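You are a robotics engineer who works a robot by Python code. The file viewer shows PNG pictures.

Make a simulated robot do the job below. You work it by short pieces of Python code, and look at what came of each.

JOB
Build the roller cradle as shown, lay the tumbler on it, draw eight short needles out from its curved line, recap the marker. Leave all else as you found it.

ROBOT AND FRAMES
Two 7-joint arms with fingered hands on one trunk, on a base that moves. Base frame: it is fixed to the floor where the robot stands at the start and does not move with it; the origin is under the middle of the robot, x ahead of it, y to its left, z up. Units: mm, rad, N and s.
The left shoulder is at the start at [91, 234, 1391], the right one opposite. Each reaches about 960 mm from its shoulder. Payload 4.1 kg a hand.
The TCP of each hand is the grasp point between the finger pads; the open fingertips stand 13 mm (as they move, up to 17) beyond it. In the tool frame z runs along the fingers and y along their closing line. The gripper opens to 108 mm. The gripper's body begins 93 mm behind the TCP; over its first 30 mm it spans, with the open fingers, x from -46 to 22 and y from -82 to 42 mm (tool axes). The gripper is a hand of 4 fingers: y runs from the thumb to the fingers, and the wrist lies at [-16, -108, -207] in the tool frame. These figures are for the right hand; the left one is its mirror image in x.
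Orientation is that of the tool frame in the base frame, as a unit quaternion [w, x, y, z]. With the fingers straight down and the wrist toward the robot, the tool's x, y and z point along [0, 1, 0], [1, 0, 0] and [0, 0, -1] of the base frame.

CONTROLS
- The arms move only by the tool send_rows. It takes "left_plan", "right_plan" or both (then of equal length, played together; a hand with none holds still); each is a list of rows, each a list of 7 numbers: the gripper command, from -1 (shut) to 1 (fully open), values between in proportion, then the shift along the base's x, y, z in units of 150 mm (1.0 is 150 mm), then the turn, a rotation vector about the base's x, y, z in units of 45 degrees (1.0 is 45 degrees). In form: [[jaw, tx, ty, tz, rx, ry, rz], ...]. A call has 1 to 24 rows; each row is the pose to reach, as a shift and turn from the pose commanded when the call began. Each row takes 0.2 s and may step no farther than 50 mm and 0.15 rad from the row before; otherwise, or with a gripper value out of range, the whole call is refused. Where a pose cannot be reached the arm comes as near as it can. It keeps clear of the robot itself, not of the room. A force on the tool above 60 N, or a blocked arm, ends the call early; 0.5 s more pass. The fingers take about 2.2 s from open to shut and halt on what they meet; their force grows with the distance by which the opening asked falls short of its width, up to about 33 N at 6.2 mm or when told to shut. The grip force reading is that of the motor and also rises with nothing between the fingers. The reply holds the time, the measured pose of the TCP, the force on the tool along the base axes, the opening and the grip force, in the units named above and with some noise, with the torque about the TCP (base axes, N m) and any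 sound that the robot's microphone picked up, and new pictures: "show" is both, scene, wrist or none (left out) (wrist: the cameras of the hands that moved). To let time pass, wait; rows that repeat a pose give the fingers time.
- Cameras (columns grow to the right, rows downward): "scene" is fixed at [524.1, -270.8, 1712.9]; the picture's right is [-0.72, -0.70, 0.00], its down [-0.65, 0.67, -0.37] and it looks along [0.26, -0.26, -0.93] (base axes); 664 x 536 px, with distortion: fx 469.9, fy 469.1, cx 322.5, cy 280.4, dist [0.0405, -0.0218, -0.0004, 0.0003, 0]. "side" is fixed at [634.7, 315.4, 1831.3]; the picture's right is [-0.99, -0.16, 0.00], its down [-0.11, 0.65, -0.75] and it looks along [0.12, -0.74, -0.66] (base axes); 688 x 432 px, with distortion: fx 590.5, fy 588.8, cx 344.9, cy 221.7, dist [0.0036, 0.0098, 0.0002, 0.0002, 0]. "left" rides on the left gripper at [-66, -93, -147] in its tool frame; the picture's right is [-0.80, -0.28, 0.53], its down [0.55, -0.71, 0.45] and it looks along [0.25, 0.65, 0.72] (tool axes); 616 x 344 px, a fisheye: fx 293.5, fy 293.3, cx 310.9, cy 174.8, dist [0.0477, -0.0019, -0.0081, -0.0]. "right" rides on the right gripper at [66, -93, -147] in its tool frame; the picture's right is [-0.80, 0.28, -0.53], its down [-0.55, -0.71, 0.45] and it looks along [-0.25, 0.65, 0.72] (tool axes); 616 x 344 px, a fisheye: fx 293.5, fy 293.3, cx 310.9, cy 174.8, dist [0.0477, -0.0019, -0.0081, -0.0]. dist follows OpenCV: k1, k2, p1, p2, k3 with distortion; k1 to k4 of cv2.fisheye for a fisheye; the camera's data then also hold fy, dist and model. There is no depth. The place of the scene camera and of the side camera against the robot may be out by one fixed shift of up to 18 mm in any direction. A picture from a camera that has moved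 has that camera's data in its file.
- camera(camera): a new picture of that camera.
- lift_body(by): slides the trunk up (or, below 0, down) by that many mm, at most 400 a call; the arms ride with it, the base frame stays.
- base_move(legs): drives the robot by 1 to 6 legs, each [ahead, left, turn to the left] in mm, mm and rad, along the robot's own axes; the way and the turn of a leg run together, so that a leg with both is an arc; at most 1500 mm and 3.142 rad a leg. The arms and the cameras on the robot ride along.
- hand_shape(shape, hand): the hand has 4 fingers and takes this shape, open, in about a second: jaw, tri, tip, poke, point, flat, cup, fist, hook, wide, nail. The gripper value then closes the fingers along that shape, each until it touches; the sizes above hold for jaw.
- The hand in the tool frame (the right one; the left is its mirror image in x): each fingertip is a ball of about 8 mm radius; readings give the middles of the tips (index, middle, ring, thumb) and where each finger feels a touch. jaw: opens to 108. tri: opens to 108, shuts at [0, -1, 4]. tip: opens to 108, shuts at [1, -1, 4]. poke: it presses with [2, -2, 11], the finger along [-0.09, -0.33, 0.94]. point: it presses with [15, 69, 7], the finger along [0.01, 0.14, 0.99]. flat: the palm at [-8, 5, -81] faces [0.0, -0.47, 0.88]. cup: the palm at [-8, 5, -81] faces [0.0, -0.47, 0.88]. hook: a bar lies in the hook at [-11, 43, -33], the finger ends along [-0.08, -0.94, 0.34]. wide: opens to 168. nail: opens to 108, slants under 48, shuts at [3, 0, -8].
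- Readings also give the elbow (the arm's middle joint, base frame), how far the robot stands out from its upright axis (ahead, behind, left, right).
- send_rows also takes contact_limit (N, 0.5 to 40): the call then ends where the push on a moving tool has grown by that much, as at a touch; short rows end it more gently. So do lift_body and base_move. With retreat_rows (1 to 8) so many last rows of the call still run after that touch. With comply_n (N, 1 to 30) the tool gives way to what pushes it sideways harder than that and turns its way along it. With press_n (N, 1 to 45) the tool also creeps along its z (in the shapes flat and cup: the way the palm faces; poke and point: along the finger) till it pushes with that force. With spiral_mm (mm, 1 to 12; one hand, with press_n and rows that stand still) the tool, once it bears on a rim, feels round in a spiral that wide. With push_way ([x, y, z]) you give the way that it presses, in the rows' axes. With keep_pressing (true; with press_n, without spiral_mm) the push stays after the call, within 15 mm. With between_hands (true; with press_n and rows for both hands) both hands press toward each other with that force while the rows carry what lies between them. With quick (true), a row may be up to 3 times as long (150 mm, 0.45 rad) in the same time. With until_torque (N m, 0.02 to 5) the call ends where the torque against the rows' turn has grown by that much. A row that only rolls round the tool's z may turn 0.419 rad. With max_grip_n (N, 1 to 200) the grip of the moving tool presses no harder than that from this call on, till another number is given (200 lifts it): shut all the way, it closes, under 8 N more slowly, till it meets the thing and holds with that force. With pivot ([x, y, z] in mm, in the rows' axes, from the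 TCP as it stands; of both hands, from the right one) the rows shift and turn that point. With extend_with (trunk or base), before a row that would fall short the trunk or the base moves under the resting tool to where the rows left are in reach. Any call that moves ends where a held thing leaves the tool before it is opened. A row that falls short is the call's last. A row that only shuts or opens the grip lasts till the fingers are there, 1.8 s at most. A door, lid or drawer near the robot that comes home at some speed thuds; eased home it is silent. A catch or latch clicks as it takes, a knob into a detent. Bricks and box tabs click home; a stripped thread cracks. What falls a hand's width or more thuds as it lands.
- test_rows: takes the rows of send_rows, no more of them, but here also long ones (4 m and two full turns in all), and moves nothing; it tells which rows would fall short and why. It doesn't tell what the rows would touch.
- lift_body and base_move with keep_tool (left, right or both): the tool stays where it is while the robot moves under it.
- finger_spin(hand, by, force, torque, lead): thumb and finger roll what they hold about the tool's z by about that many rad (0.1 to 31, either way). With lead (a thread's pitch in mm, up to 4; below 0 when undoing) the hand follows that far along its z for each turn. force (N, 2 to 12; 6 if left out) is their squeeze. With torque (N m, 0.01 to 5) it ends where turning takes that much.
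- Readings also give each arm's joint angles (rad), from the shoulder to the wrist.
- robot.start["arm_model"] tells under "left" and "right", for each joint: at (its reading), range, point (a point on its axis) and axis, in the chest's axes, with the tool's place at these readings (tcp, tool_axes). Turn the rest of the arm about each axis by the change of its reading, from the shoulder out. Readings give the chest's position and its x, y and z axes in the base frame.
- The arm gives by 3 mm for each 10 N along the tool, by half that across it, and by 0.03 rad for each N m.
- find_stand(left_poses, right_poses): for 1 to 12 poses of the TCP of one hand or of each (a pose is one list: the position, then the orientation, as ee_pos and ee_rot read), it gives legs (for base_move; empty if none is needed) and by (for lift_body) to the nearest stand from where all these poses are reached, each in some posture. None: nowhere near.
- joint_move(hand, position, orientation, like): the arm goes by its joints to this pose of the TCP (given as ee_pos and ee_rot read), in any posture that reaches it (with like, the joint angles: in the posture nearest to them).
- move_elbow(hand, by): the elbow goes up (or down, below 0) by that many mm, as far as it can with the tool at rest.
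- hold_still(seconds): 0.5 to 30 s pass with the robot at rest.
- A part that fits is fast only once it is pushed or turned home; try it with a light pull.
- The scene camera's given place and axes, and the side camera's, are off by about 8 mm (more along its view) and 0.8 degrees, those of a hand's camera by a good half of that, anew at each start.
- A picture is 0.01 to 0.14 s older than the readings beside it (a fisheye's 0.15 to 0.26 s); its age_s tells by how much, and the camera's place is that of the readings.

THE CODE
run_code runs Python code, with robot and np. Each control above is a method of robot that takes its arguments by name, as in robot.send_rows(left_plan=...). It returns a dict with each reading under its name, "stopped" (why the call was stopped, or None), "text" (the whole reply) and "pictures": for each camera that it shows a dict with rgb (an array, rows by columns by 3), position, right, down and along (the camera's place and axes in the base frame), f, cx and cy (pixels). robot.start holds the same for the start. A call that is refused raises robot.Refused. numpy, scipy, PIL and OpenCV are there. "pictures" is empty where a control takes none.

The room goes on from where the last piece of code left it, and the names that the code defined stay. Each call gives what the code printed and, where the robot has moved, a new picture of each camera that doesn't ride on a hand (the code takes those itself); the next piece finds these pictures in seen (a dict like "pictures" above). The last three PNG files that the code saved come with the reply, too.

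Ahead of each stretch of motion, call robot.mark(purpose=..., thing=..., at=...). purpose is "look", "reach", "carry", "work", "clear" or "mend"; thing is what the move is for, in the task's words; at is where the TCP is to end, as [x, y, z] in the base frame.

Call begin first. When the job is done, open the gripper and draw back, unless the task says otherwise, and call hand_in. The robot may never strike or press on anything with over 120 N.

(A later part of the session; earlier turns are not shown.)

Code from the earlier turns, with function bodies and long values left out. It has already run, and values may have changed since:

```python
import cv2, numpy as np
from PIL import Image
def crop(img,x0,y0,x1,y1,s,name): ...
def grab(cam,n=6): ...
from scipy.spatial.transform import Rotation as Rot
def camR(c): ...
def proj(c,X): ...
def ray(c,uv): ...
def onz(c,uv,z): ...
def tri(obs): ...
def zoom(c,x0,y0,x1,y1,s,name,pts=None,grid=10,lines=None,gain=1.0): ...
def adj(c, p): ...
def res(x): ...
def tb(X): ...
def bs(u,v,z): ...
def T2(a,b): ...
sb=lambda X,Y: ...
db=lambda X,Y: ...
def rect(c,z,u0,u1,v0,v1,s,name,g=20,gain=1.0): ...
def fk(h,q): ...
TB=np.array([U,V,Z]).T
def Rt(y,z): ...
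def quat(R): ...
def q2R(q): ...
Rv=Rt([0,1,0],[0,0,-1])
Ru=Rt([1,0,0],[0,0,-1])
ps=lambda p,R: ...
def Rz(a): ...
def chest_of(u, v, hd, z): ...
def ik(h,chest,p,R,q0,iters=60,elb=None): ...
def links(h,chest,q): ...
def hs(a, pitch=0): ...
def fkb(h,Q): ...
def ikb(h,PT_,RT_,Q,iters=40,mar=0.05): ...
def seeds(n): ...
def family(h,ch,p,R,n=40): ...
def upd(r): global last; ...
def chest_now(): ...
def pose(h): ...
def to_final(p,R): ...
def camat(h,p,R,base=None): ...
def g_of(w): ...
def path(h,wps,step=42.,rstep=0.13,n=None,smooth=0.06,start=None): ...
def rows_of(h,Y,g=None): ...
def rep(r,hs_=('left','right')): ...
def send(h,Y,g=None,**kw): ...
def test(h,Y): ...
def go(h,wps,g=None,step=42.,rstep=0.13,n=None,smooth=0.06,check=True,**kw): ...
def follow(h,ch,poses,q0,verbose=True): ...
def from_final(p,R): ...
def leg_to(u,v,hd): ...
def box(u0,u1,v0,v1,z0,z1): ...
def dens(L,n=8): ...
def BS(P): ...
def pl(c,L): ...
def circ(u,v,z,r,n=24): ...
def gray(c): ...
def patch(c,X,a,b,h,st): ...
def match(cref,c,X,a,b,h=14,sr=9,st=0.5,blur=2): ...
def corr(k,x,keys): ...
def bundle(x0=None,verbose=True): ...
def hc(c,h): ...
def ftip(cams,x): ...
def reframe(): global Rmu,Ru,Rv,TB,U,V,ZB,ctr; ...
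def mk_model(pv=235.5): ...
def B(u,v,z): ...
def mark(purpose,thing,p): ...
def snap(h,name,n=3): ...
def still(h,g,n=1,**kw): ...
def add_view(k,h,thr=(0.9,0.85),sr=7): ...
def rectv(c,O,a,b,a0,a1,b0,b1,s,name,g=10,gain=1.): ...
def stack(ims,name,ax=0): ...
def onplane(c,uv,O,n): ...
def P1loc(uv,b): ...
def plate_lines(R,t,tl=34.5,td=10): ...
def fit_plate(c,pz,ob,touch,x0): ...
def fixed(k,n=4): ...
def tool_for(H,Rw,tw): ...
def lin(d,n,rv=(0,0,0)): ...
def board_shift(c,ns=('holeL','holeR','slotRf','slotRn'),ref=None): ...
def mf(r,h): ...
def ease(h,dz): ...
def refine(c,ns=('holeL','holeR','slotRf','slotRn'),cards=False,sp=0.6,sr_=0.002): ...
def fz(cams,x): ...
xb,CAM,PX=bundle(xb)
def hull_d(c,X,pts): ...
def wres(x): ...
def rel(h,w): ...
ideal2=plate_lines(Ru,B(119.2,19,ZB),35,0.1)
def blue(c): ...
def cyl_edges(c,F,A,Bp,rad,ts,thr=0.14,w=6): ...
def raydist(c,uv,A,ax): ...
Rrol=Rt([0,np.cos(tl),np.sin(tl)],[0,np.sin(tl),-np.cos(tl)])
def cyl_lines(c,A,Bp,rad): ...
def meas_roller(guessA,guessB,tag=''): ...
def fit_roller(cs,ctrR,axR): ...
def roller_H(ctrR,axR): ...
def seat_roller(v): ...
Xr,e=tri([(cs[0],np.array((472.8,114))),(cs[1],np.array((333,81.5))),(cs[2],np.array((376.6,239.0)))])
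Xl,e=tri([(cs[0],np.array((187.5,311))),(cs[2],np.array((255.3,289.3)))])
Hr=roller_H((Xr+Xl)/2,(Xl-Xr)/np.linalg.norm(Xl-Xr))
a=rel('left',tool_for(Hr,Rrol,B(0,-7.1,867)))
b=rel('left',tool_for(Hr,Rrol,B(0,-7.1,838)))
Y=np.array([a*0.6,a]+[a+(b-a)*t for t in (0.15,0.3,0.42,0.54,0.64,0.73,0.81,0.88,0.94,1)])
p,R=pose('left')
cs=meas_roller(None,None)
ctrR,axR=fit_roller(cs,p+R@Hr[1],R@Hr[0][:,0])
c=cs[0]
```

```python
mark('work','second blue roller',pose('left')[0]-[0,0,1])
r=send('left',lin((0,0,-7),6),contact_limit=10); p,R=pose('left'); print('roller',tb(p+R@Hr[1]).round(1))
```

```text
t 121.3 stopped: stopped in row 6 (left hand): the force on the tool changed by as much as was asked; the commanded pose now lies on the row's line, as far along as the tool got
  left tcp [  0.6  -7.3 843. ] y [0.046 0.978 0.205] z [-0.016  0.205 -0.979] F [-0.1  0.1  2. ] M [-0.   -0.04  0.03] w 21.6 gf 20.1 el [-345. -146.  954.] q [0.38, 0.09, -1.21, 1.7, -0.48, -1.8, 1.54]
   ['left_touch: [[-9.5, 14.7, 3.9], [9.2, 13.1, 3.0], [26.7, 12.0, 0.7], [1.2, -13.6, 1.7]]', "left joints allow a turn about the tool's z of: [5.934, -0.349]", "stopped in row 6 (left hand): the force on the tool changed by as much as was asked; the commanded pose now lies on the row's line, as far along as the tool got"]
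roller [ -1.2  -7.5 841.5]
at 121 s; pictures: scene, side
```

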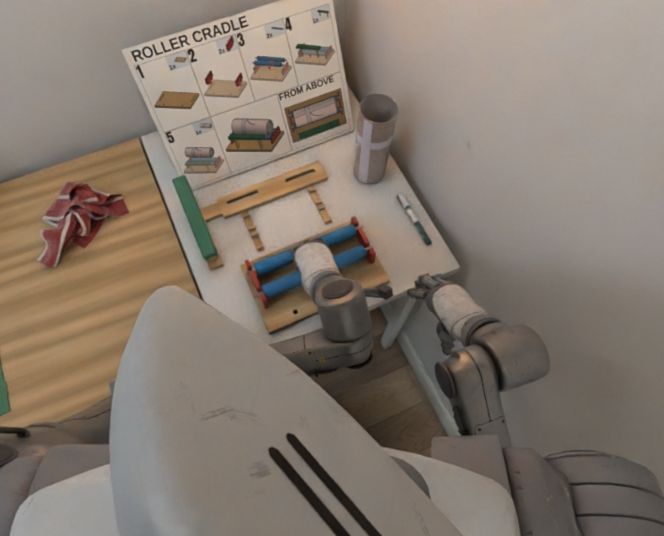

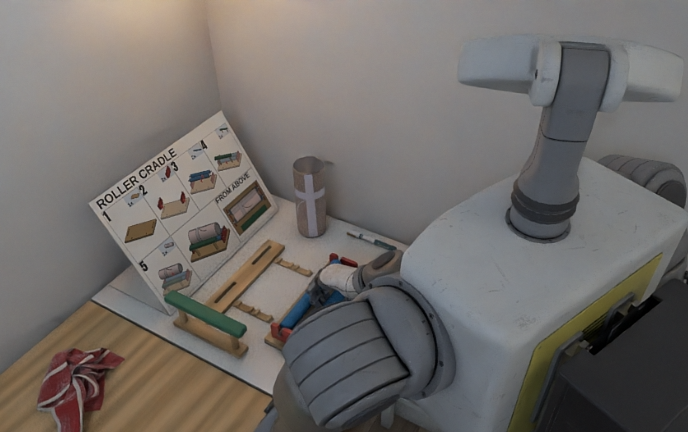

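```python
cS,cD=CAM['S0'],CAM['D0']
def green_lines(R,t,hw=13,th=12,L=100,pr=7,ph=58,gr=4.5,gl=11):
    # frame: x along the bar, y across, z down; t = middle of the top face
    out=[np.array(l,float) for l in dens(box(-L,L,-hw,hw,0,th),4)]
    for a in(-70,70):
        for z,r_ in((th,pr),(th+ph,pr),(th+ph+gl,gr)): out.append(np.array(circ(a,0,z,r_,12)))
    return [l@R.T+t for l in out]
G0=B(-180,190,885)
zoom(cS,165,165,235,280,9,'a.png',lines=[proj(cS,l) for l in green_lines(Ru,G0)],gain=1.2)
zoom(cD,155,280,255,365,11,'b.png',lines=[proj(cD,l) for l in green_lines(Ru,G0)],gain=1.4)
c=CAM['R0']; zoom(c,285,0,365,45,12,'c.png',lines=[proj(c,l) for l in green_lines(Ru,G0)],gain=1.4)
def tilt_y(R,b): return R@Rot.from_rotvec([0,np.radians(b),0]).as_matrix()
for b in(0,-12,-20):
    R1,R2=tilt_y(Ru,b),tilt_y(Rv,b); print(b,(TB.T@R2)[:,2].round(2))
    Y=np.array([rel('left',w) for w in[(B(0,-7,900),pose('left')[1]),(B(-180,184,915),R1),(B(-180,184,882),R1),(B(-180,184,915),R1),(B(-100,50,945),tilt_y(Rt([1,1,0],[0,0,-1]),b)),(B(6,-61,910),R2),(B(6,-61,880),R2)]])
    test('left',Y)
```

```text
0 [ 0.  0. -1.]
test: every row is in reach
-12 [ 0.21 -0.   -0.98]
test: every row is in reach
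-20 [ 0.34  0.   -0.94]
test: every row is in reach
at 121 s; pictures: scene, side, a.png, b.png, c.png
```

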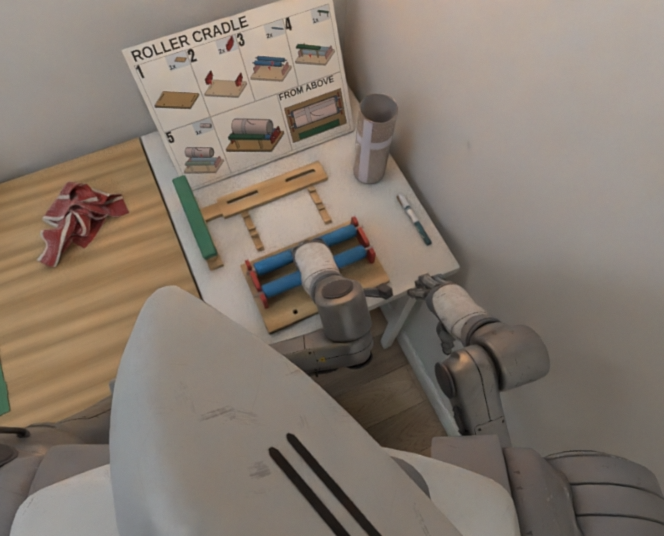

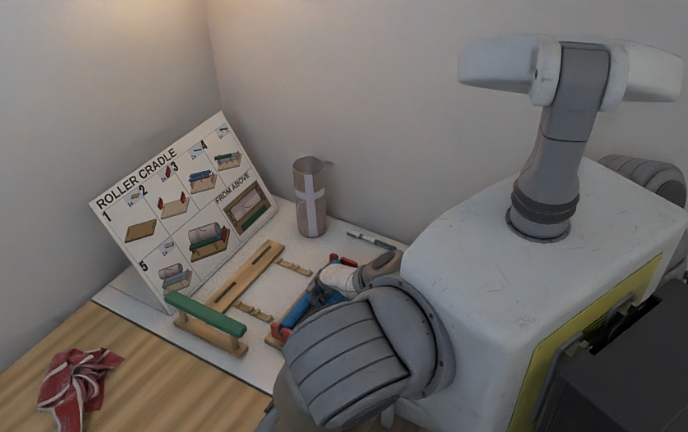

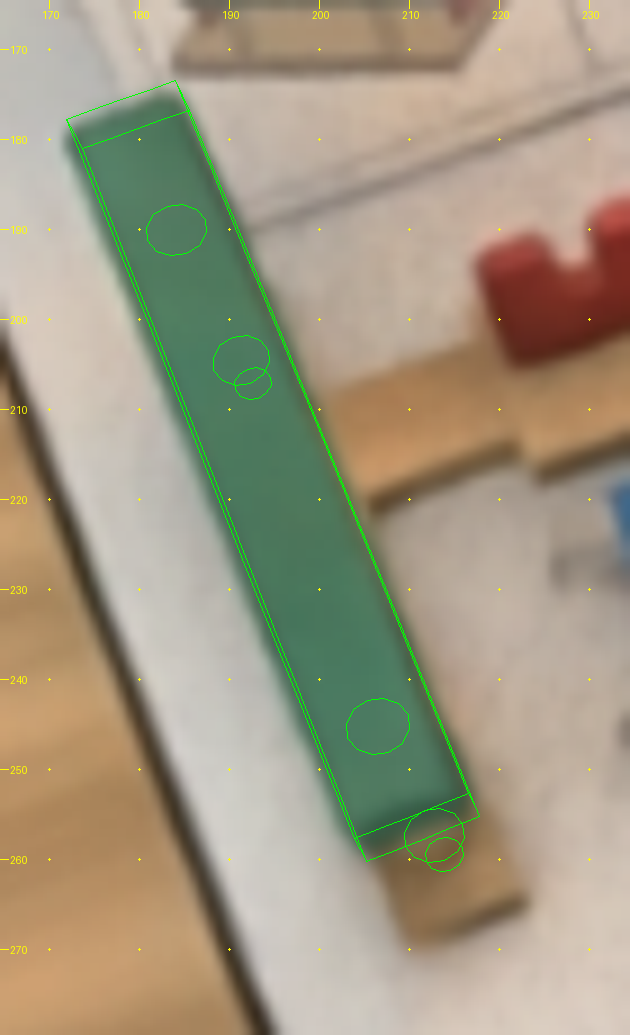

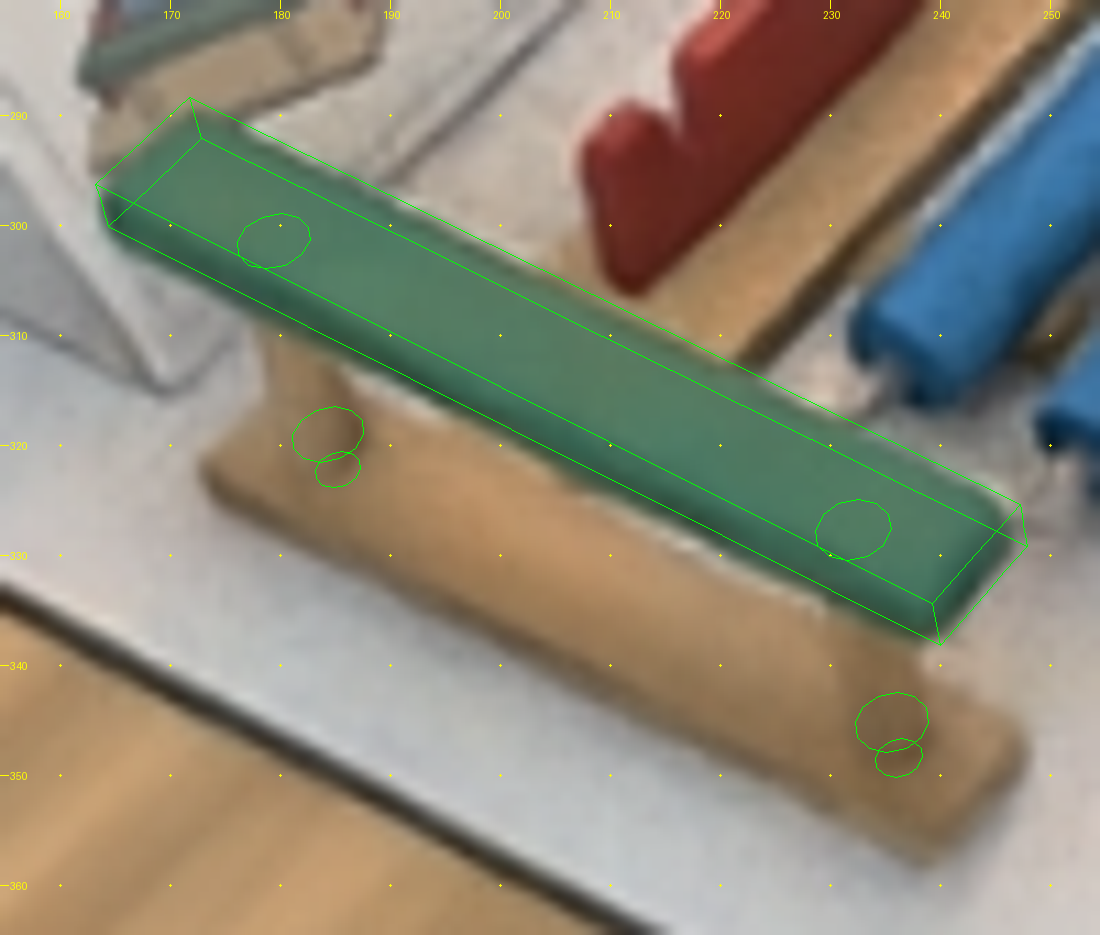

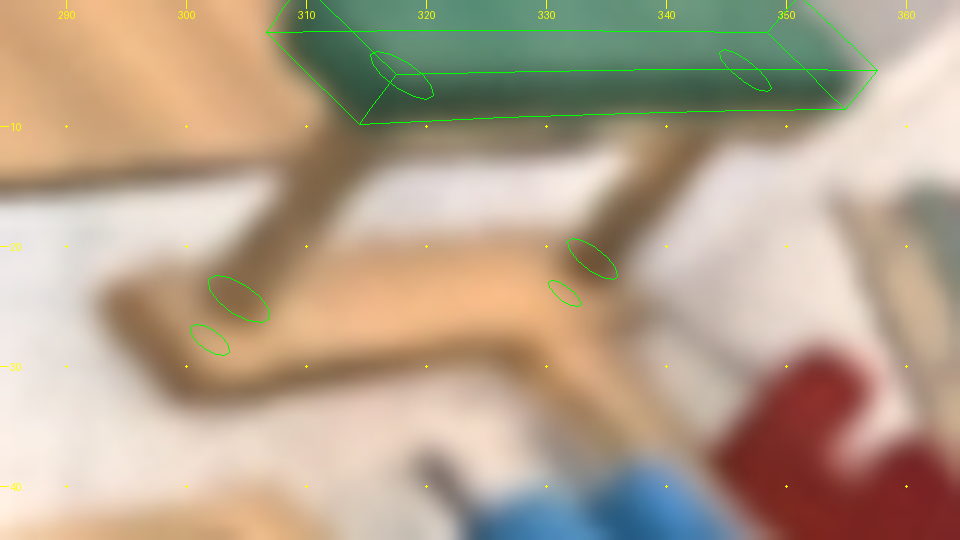

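```python
p,R=pose('left'); mark('clear','second blue roller',p+[0,0,40])
r=send('left',np.zeros((1,6)),g_of(34))
Rg=(Rot.from_rotvec([0,np.radians(10),0])*Rot.from_rotvec([0,0,-0.04])).as_matrix()
Hg=(Rg,np.array([5,0,3.7])-Rg@[0,0,6.5]); G0=B(-181,190,884.5)
w=tool_for(Hg,Ru,G0); print(tb(w[0]),(TB.T@w[1]).round(2)); mark('reach','green rest',w[0])
p,R=pose('left')
Y=path('left',[(p+[0,0,45],R),(B(-70,70,925),tilt_y(Rt([0.6,1,0],[0,0,-1]),-5)),(w[0]+TB@[8,-8,45],w[1]),(w[0]+[0,0,24],w[1])],n=20,smooth=0.03); print([tb(p+y[:3]).round().tolist() for y in Y])
if test('left',Y): r=send('left',Y,[g_of(34)]*3+[g_of(48)]*17)
c=snap('left','L15'); c=refine(c,ns=(),cards=False)
zoom(c,130,60,616,344,3,'a.png',lines=[proj(c,l) for l in green_lines(Ru,G0)],gain=1.3,grid=20)
```

```text
t 122.8 stopped: None
  left tcp [ -0.1  -7.7 842.3] y [0.048 0.978 0.204] z [-0.019  0.205 -0.979] F [ 0.1 -1.1  1.1] M [0.06 0.06 0.03] w 33.6 gf 0.1 el [-347. -148.  955.] q [0.38, 0.09, -1.21, 1.7, -0.49, -1.8, 1.54]
   ['left_mean force: [-0.97, 0.11, 1.48]', 'left_touch: [-, [9.6, 43.4, 1.2], -, -]', 'right_mean force: [-0.18, -0.18, -0.07]', "left joints allow a turn about the tool's z of: [5.934, -0.349]"]
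[-181.17121595  185.72188427  882.51202957] [[ 0.04  1.   -0.01]
 [ 0.98 -0.04 -0.17]
 [-0.17  0.   -0.98]]
[[-0.0, -8.0, 854.0], [-2.0, -6.0, 877.0], [-10.0, 3.0, 892.0], [-23.0, 17.0, 899.0], [-35.0, 31.0, 906.0], [-48.0, 45.0, 913.0], [-61.0, 59.0, 920.0], [-72.0, 72.0, 924.0], [-82.0, 83.0, 925.0], [-92.0, 93.0, 926.0], [-101.0, 103.0, 926.0], [-111.0, 113.0, 926.0], [-121.0, 123.0, 926.0], [-130.0, 133.0, 926.0], [-140.0, 143.0, 927.0], [-150.0, 153.0, 927.0], [-159.0, 163.0, 927.0], [-169.0, 174.0, 925.0], [-177.0, 182.0, 914.0], [-181.0, 186.0, 907.0]]
test: every row is in reach
t 127.5 stopped: None
  left tcp [-180.8  186.9  906.5] y [ 0.999 -0.038  0.005] z [-0.002 -0.174 -0.985] F [ 0.1 -0.4 -0.1] M [-0.    0.01  0.03] w 45.7 gf 0.1 el [-560.   30. 1136.] q [0.66, 0.9, -0.76, 1.73, 1.54, -1.09, -0.48]
   ["left joints allow a turn about the tool's z of: [2.793, -2.094]"]
at 127 s; pictures: scene, side, a.png
```

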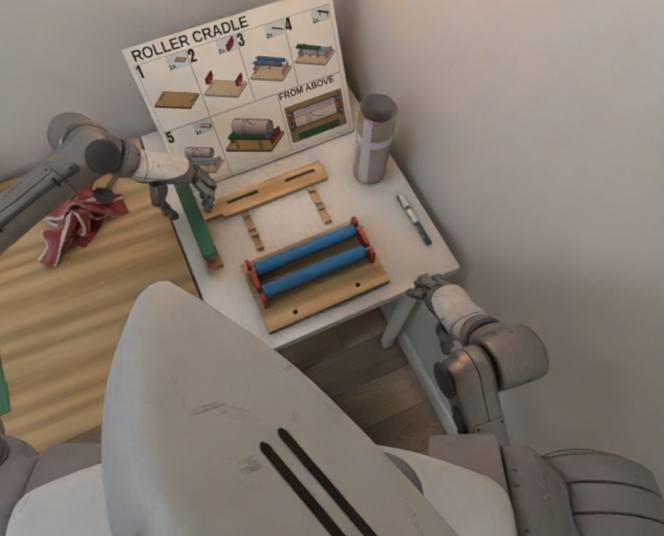

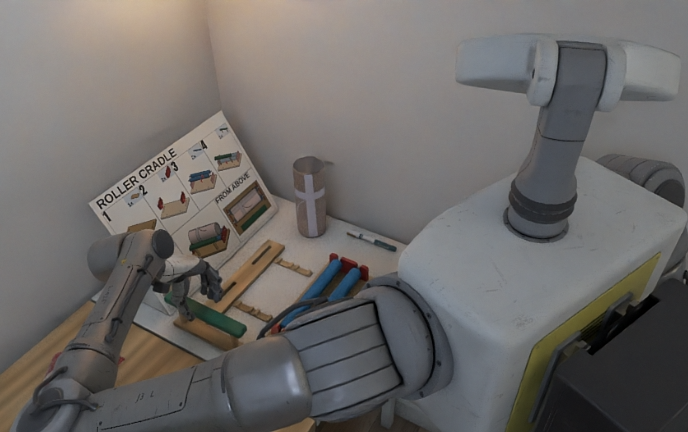

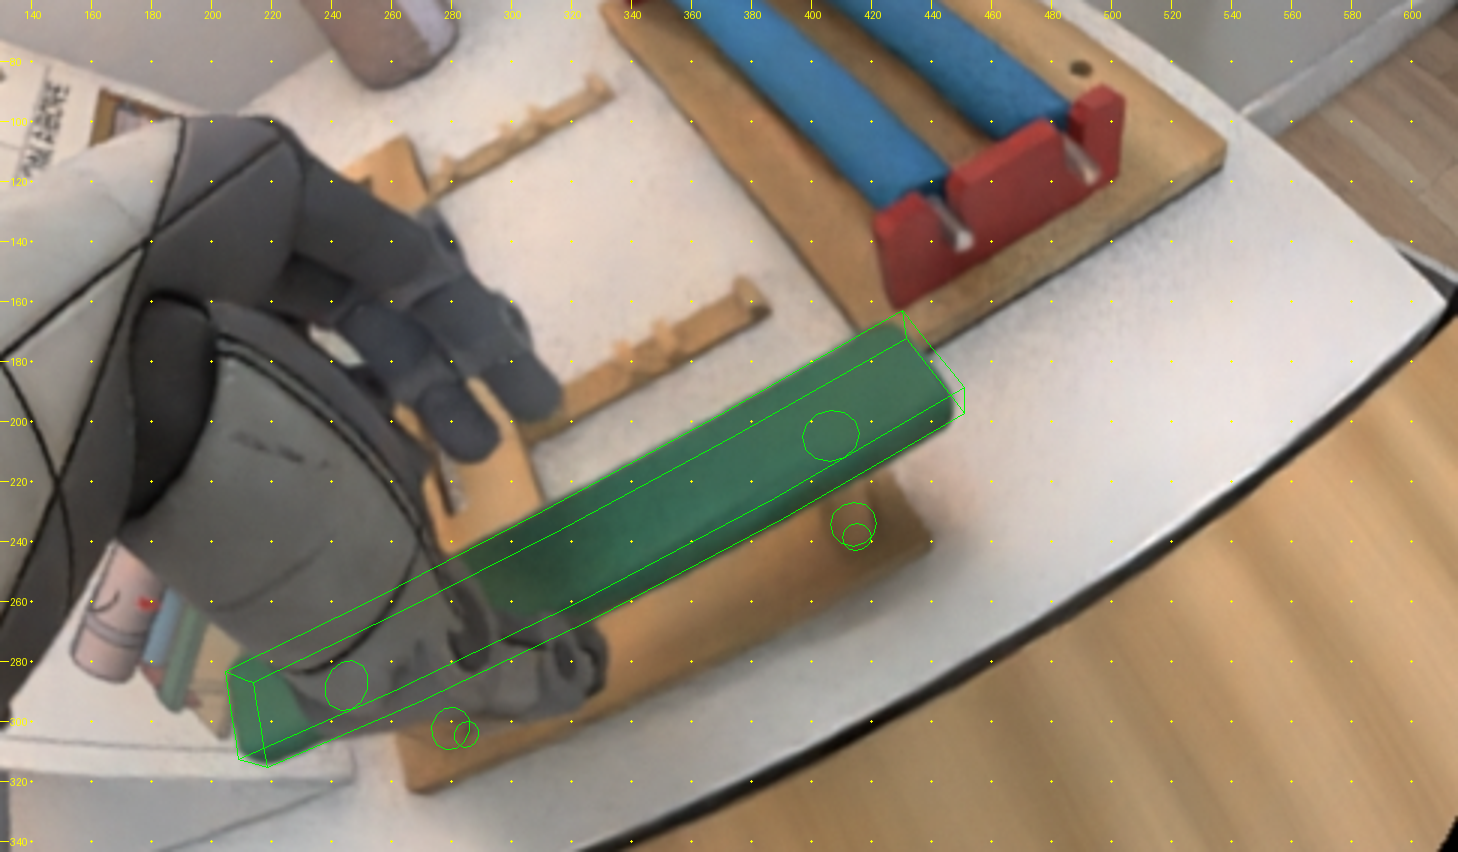

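```python
G0=B(-181,191,884.3); w=tool_for(Hg,Ru,G0)
r=go('left',[w],g=[g_of(44),g_of(40),g_of(36),g_of(34)],n=4,check=False)
r=send('left',np.zeros((4,6)),-1.0,max_grip_n=22); print(r['left_fingertips'])
c=snap('left','L16'); d_=fixed('D')
zoom(c,130,60,616,344,3,'a.png',lines=[proj(c,l) for l in green_lines(Ru,G0)],gain=1.3,grid=20)
zoom(d_,155,270,255,365,9,'b.png',lines=[proj(d_,l) for l in green_lines(Ru,G0)],gain=1.4)
```

```text
t 128.7 stopped: None
  left tcp [-181.1  186.   881. ] y [ 0.999 -0.039 -0.001] z [-0.008 -0.173 -0.985] F [1.1 0.2 0. ] M [-0.01  0.01  0.02] w 33.0 gf 5.9 el [-553.   28. 1127.] q [0.65, 0.87, -0.78, 1.69, 1.52, -1.08, -0.52]
   ['left_touch: [[-8.8, 16.8, 3.7], [9.8, 15.2, 3.7], [27.1, 16.5, -0.2], [1.0, -13.2, 2.2]]', "left joints allow a turn about the tool's z of: [2.618, -3.142]"]
t 130.2 stopped: None
  left tcp [-181.   186.1  881.4] y [ 0.999 -0.037 -0.001] z [-0.008 -0.173 -0.985] F [0.7 0.8 1.1] M [-0.04  0.01  0.06] w 26.2 gf 22.4 el [-555.   26. 1129.] q [0.64, 0.87, -0.78, 1.69, 1.52, -1.08, -0.51]
   ['left_mean force: [-0.04, -0.54, 0.32]', 'left_touch: [[-9.1, 17.0, 4.3], [8.9, 15.0, 4.8], [27.1, 15.2, -0.4], [1.2, -13.9, 1.7]]', 'right_mean force: [-0.04, -0.31, -0.16]', "left joints allow a turn about the tool's z of: [2.618, -3.142]"]
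[[-9.7, 20.6, 4.6], [10.4, 20.4, 4.1], [26.9, 21.5, -0.1], [0.8, -19.0, 1.8]]
at 130 s; pictures: scene, side, a.png, b.png
```

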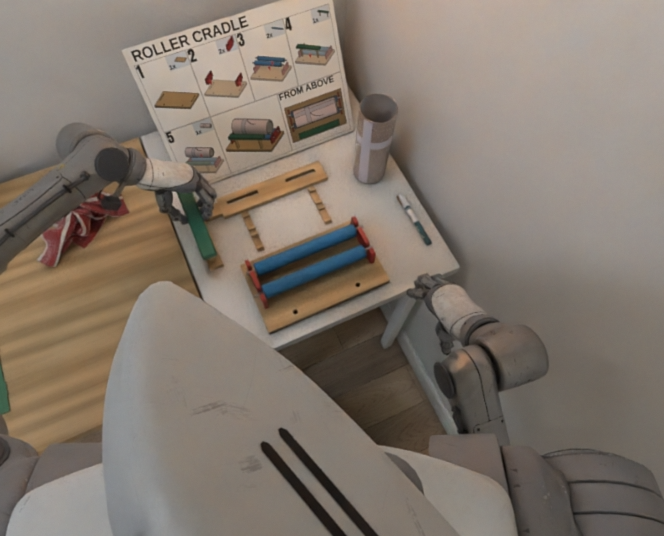

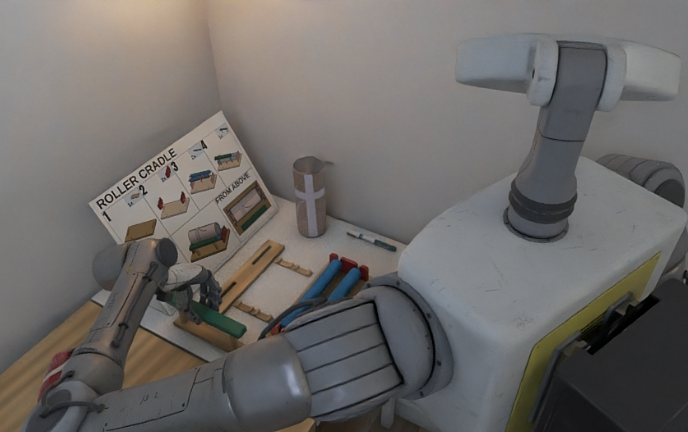

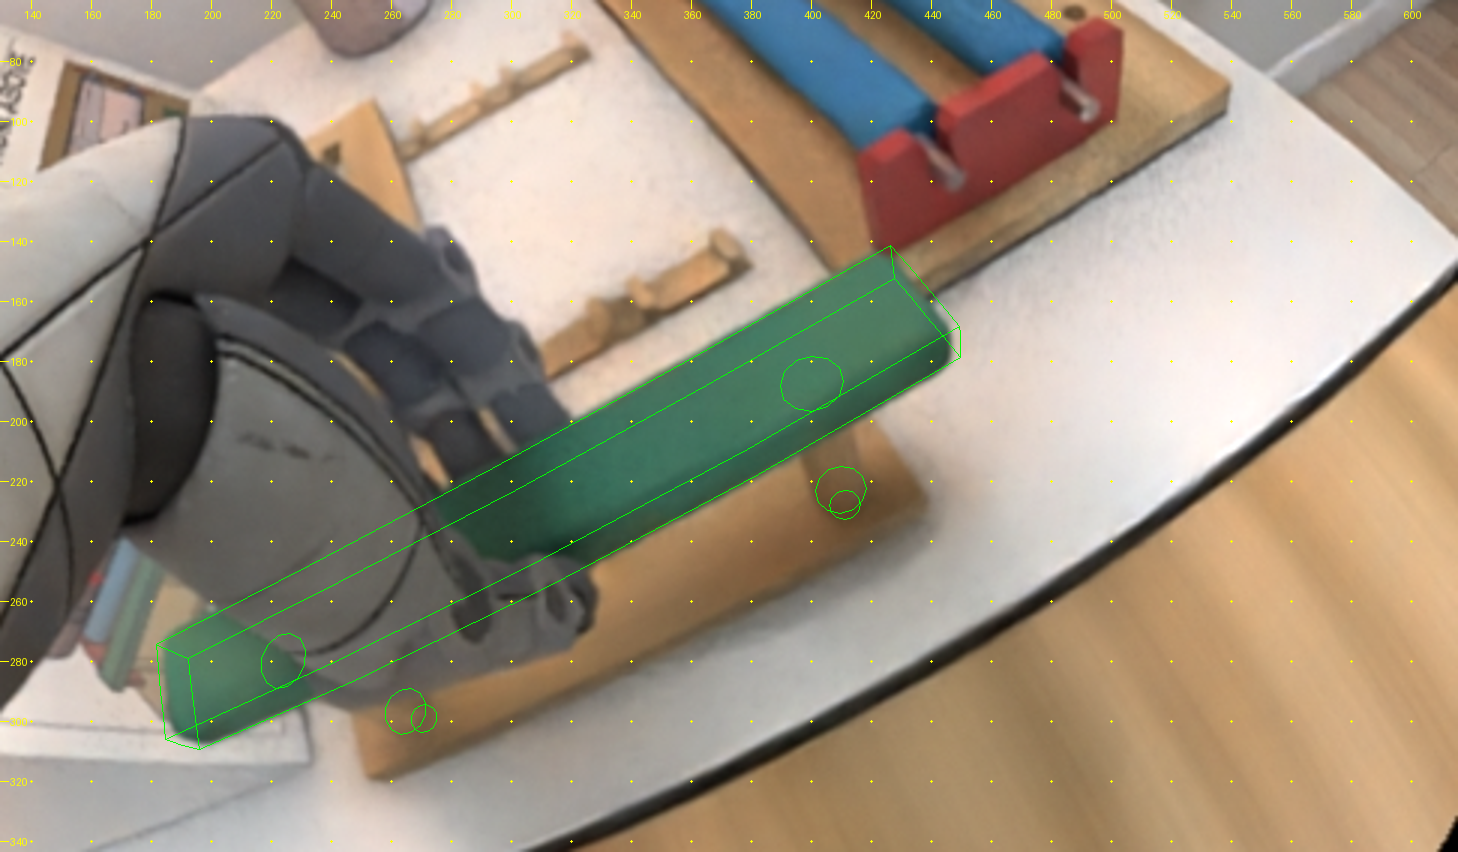

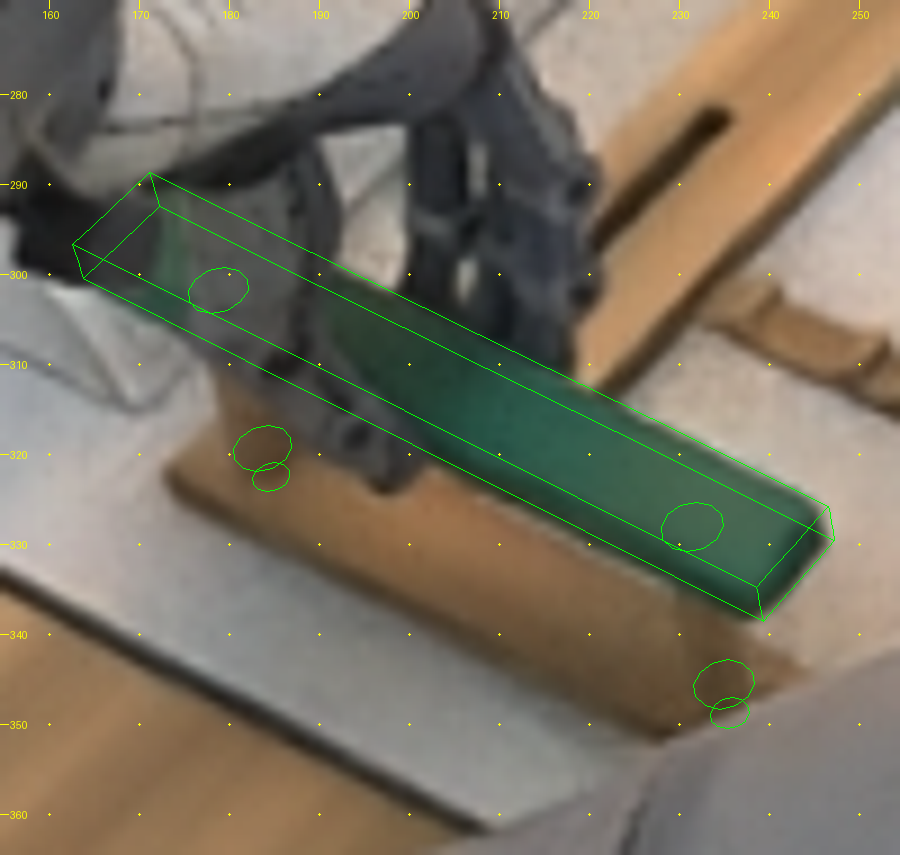

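```python
p,R=pose('left'); Hg=(R.T@Ru,R.T@(G0-p))
w=tool_for(Hg,Rv,B(0,-61,908)); mark('carry','green rest',w[0]-[0,0,22])
Rm=Rot.from_rotvec([0,0,np.pi/4]).as_matrix()@R
Y=path('left',[(p+[0,0,62]+TB@[0,-10,0],R),(B(-95,40,960),Rm),(w[0]+TB@[-6,0,50],w[1]),w],n=21,smooth=0.03,start=(p+[0,0,17],R)); Y[:,2]+=17
Y=np.vstack([[0,0,3,0,0,0],[0,0,9,0,0,0],[0,0,16,0,0,0],Y])
for y in Y[::2]:
    Rk=Rot.from_rotvec(y[3:]).as_matrix()@R; t=p+y[:3]+Rk@Hg[1]; print([tb(t+Rk@Hg[0]@[a,0,82]).round().tolist() for a in(-70,70)],end=' ')
if test('left',Y): r=send('left',Y)
p,R=pose('left'); gl=green_lines(R@Hg[0],p+R@Hg[1],hw=14.5)
cs=meas_roller(None,None)
c=cs[0]; zoom(c,160,120,500,344,4,'a.png',lines=[proj(c,l) for l in gl],gain=1.3,grid=20)
c=cs[1]; zoom(c,100,0,320,140,6,'b.png',lines=[proj(c,l) for l in gl],gain=1.3,grid=10)
c=cs[2]; zoom(c,255,235,405,340,8,'c.png',lines=[proj(c,l) for l in gl],gain=1.3,grid=10)
```

```text
[[-181.0, 121.0, 805.0], [-181.0, 261.0, 805.0]] [[-181.0, 121.0, 818.0], [-181.0, 261.0, 818.0]] [[-179.0, 112.0, 851.0], [-181.0, 252.0, 851.0]] [[-153.0, 84.0, 868.0], [-175.0, 222.0, 868.0]] [[-119.0, 53.0, 872.0], [-168.0, 185.0, 872.0]] [[-87.0, 25.0, 876.0], [-160.0, 145.0, 876.0]] [[-55.0, -0.0, 880.0], [-150.0, 103.0, 880.0]] [[-24.0, -18.0, 880.0], [-137.0, 65.0, 880.0]] [[5.0, -32.0, 879.0], [-121.0, 27.0, 879.0]] [[33.0, -45.0, 878.0], [-103.0, -11.0, 878.0]] [[57.0, -57.0, 875.0], [-83.0, -49.0, 875.0]] [[69.0, -61.0, 837.0], [-71.0, -61.0, 837.0]] test: every row is in reach
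t 135.5 stopped: None
  left tcp [  4.8 -61.7 905.1] y [ 0.035  0.999 -0.003] z [ 0.17  -0.009 -0.985] F [-0.2  0.  -0.6] M [-0.02 -0.02  0.02] w 26.2 gf 21.9 el [-345. -169.  947.] q [0.32, 0.05, -1.13, 1.99, -0.37, -1.9, 1.51]
   ['left_touch: [[-8.4, 15.9, 4.2], [10.2, 15.6, 2.6], [26.8, 15.0, 0.1], [1.1, -13.7, 1.6]]', "left joints allow a turn about the tool's z of: [2.269, -0.175]"]
refine 23 [-0.2832  0.7825 -0.1744  0.0001  0.0002  0.    ]
refine 7 [-0.18   -0.1135 -1.0282 -0.0005  0.0002  0.0022]
at 135 s; pictures: scene, side, a.png, b.png, c.png
```

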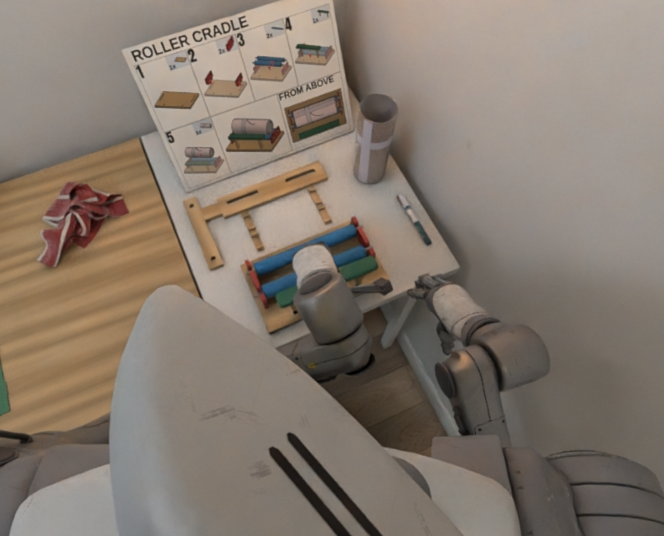

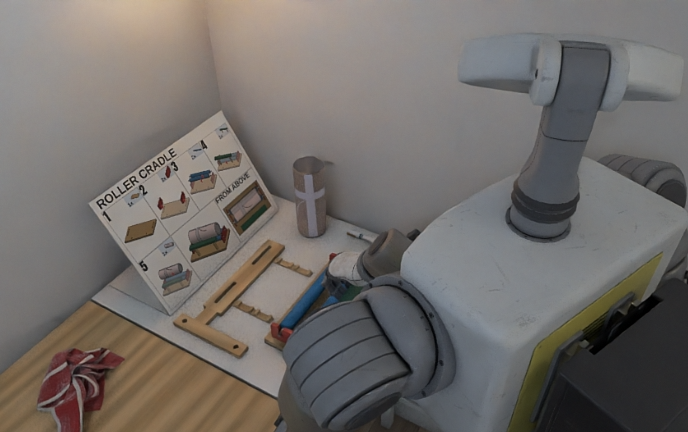

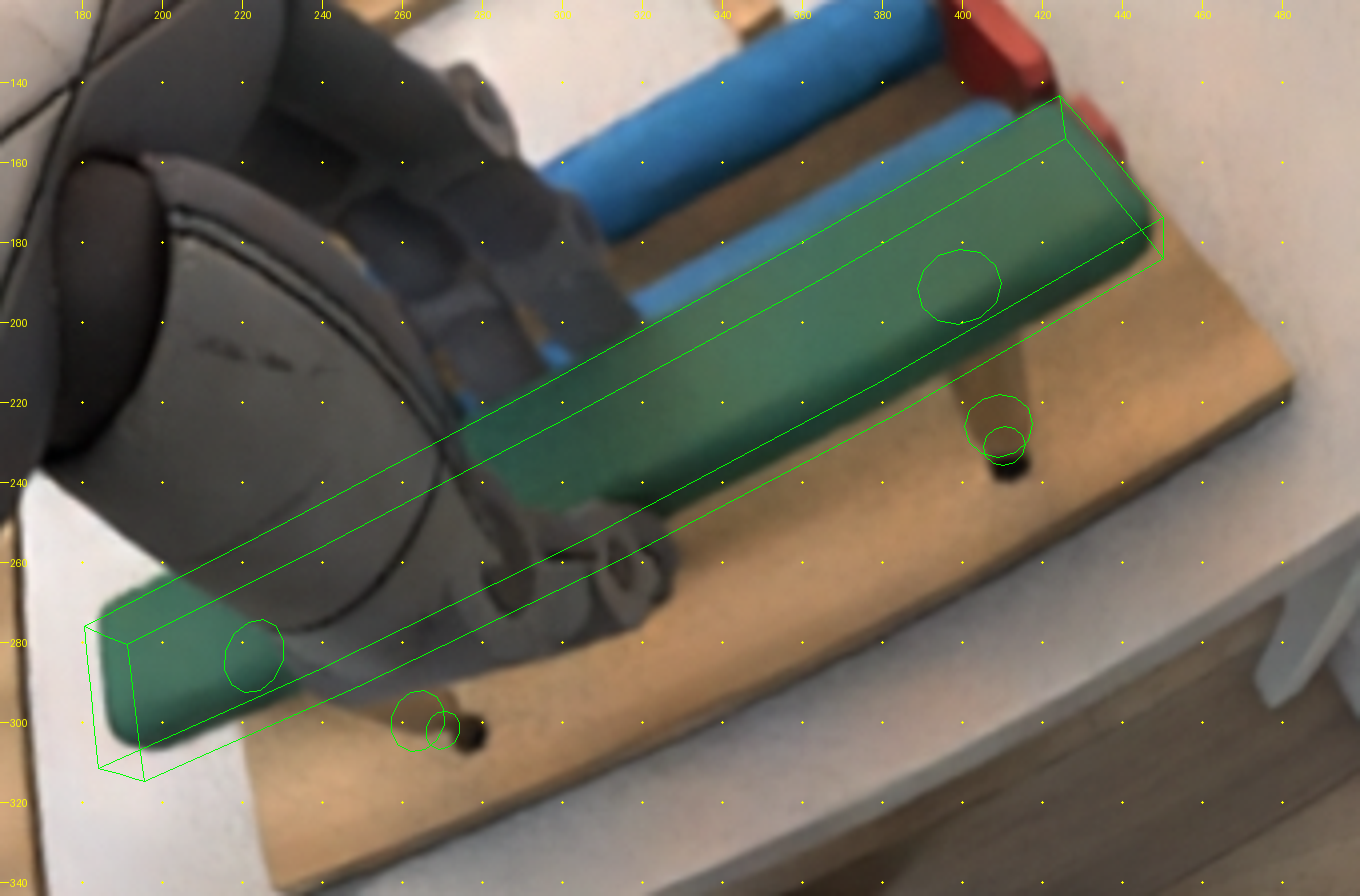

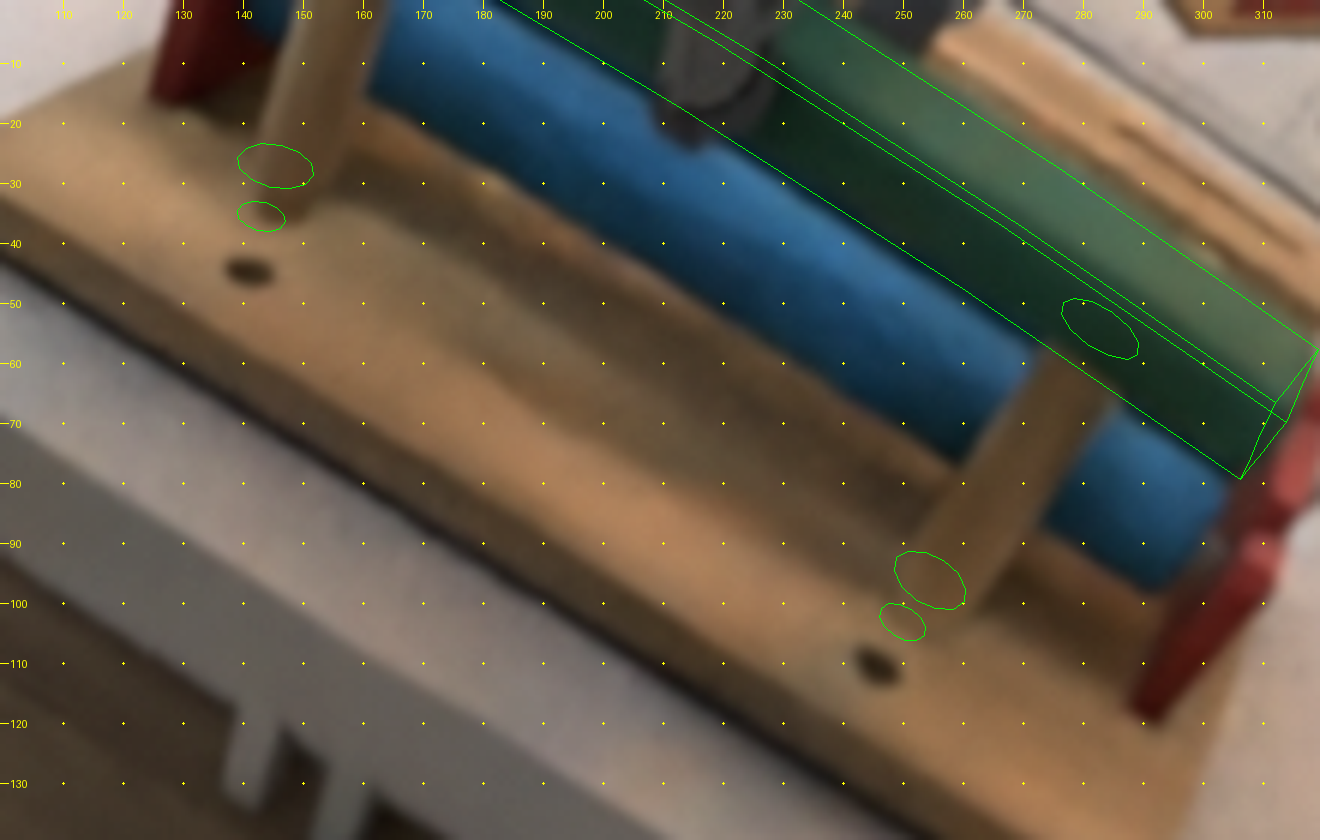

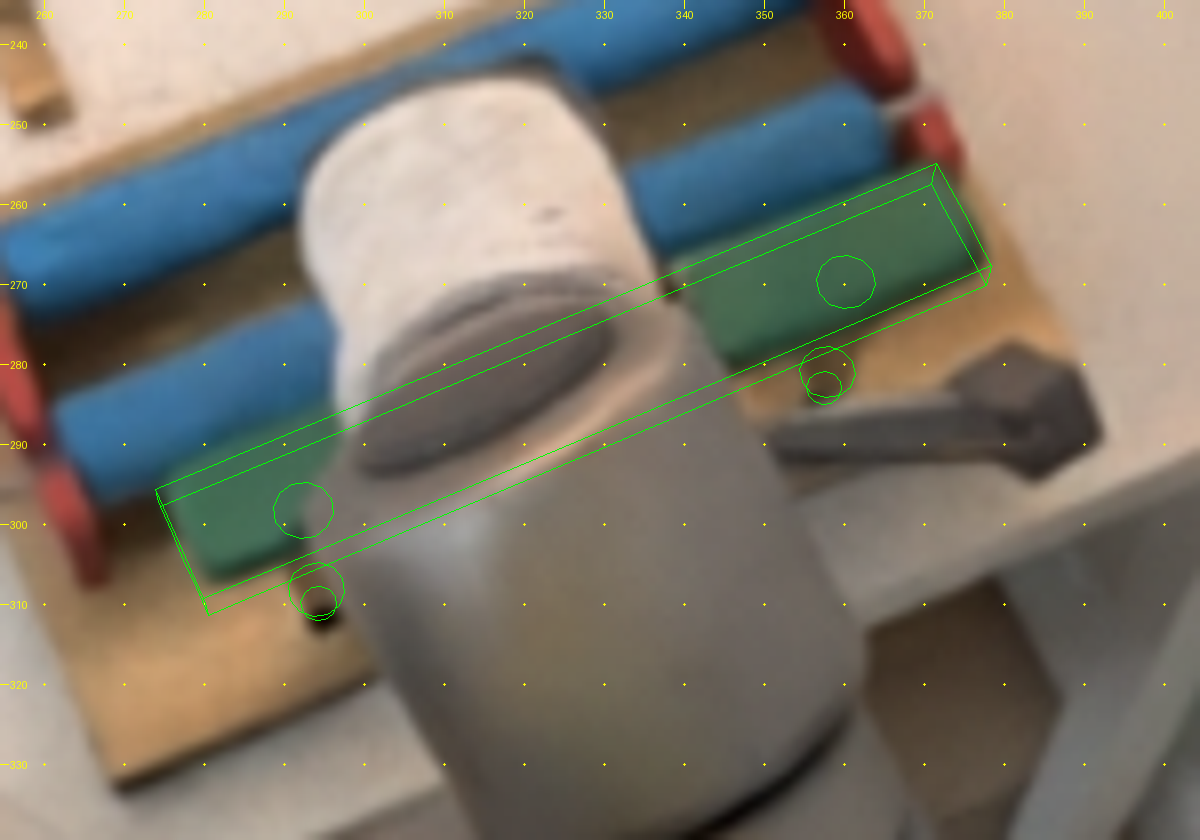

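```python
def zc(c,x0,y0,x1,y1,s,pts=None,lines=None,grid=5):
    sub=c['rgb'][y0:y1,x0:x1].astype(float); lo,hi=np.percentile(sub,3),np.percentile(sub,99)
    cc=dict(c); cc['rgb']=np.clip((c['rgb'].astype(float)-lo)/(hi-lo)*255,0,255).astype(np.uint8)
    zoom(cc,x0,y0,x1,y1,s,'tmp.png',pts=pts,lines=lines,grid=grid); I=Image.open('tmp.png').copy(); import os; os.remove('tmp.png'); return I
stack([zc(cs[1],130,0,170,55,16),zc(cs[1],238,60,290,115,16)],'a.png',1)
stack([zc(cs[0],235,275,290,315,14),zc(cs[0],385,200,425,240,14)],'b.png',1)
```

```text
at 135 s; pictures: a.png, b.png
```

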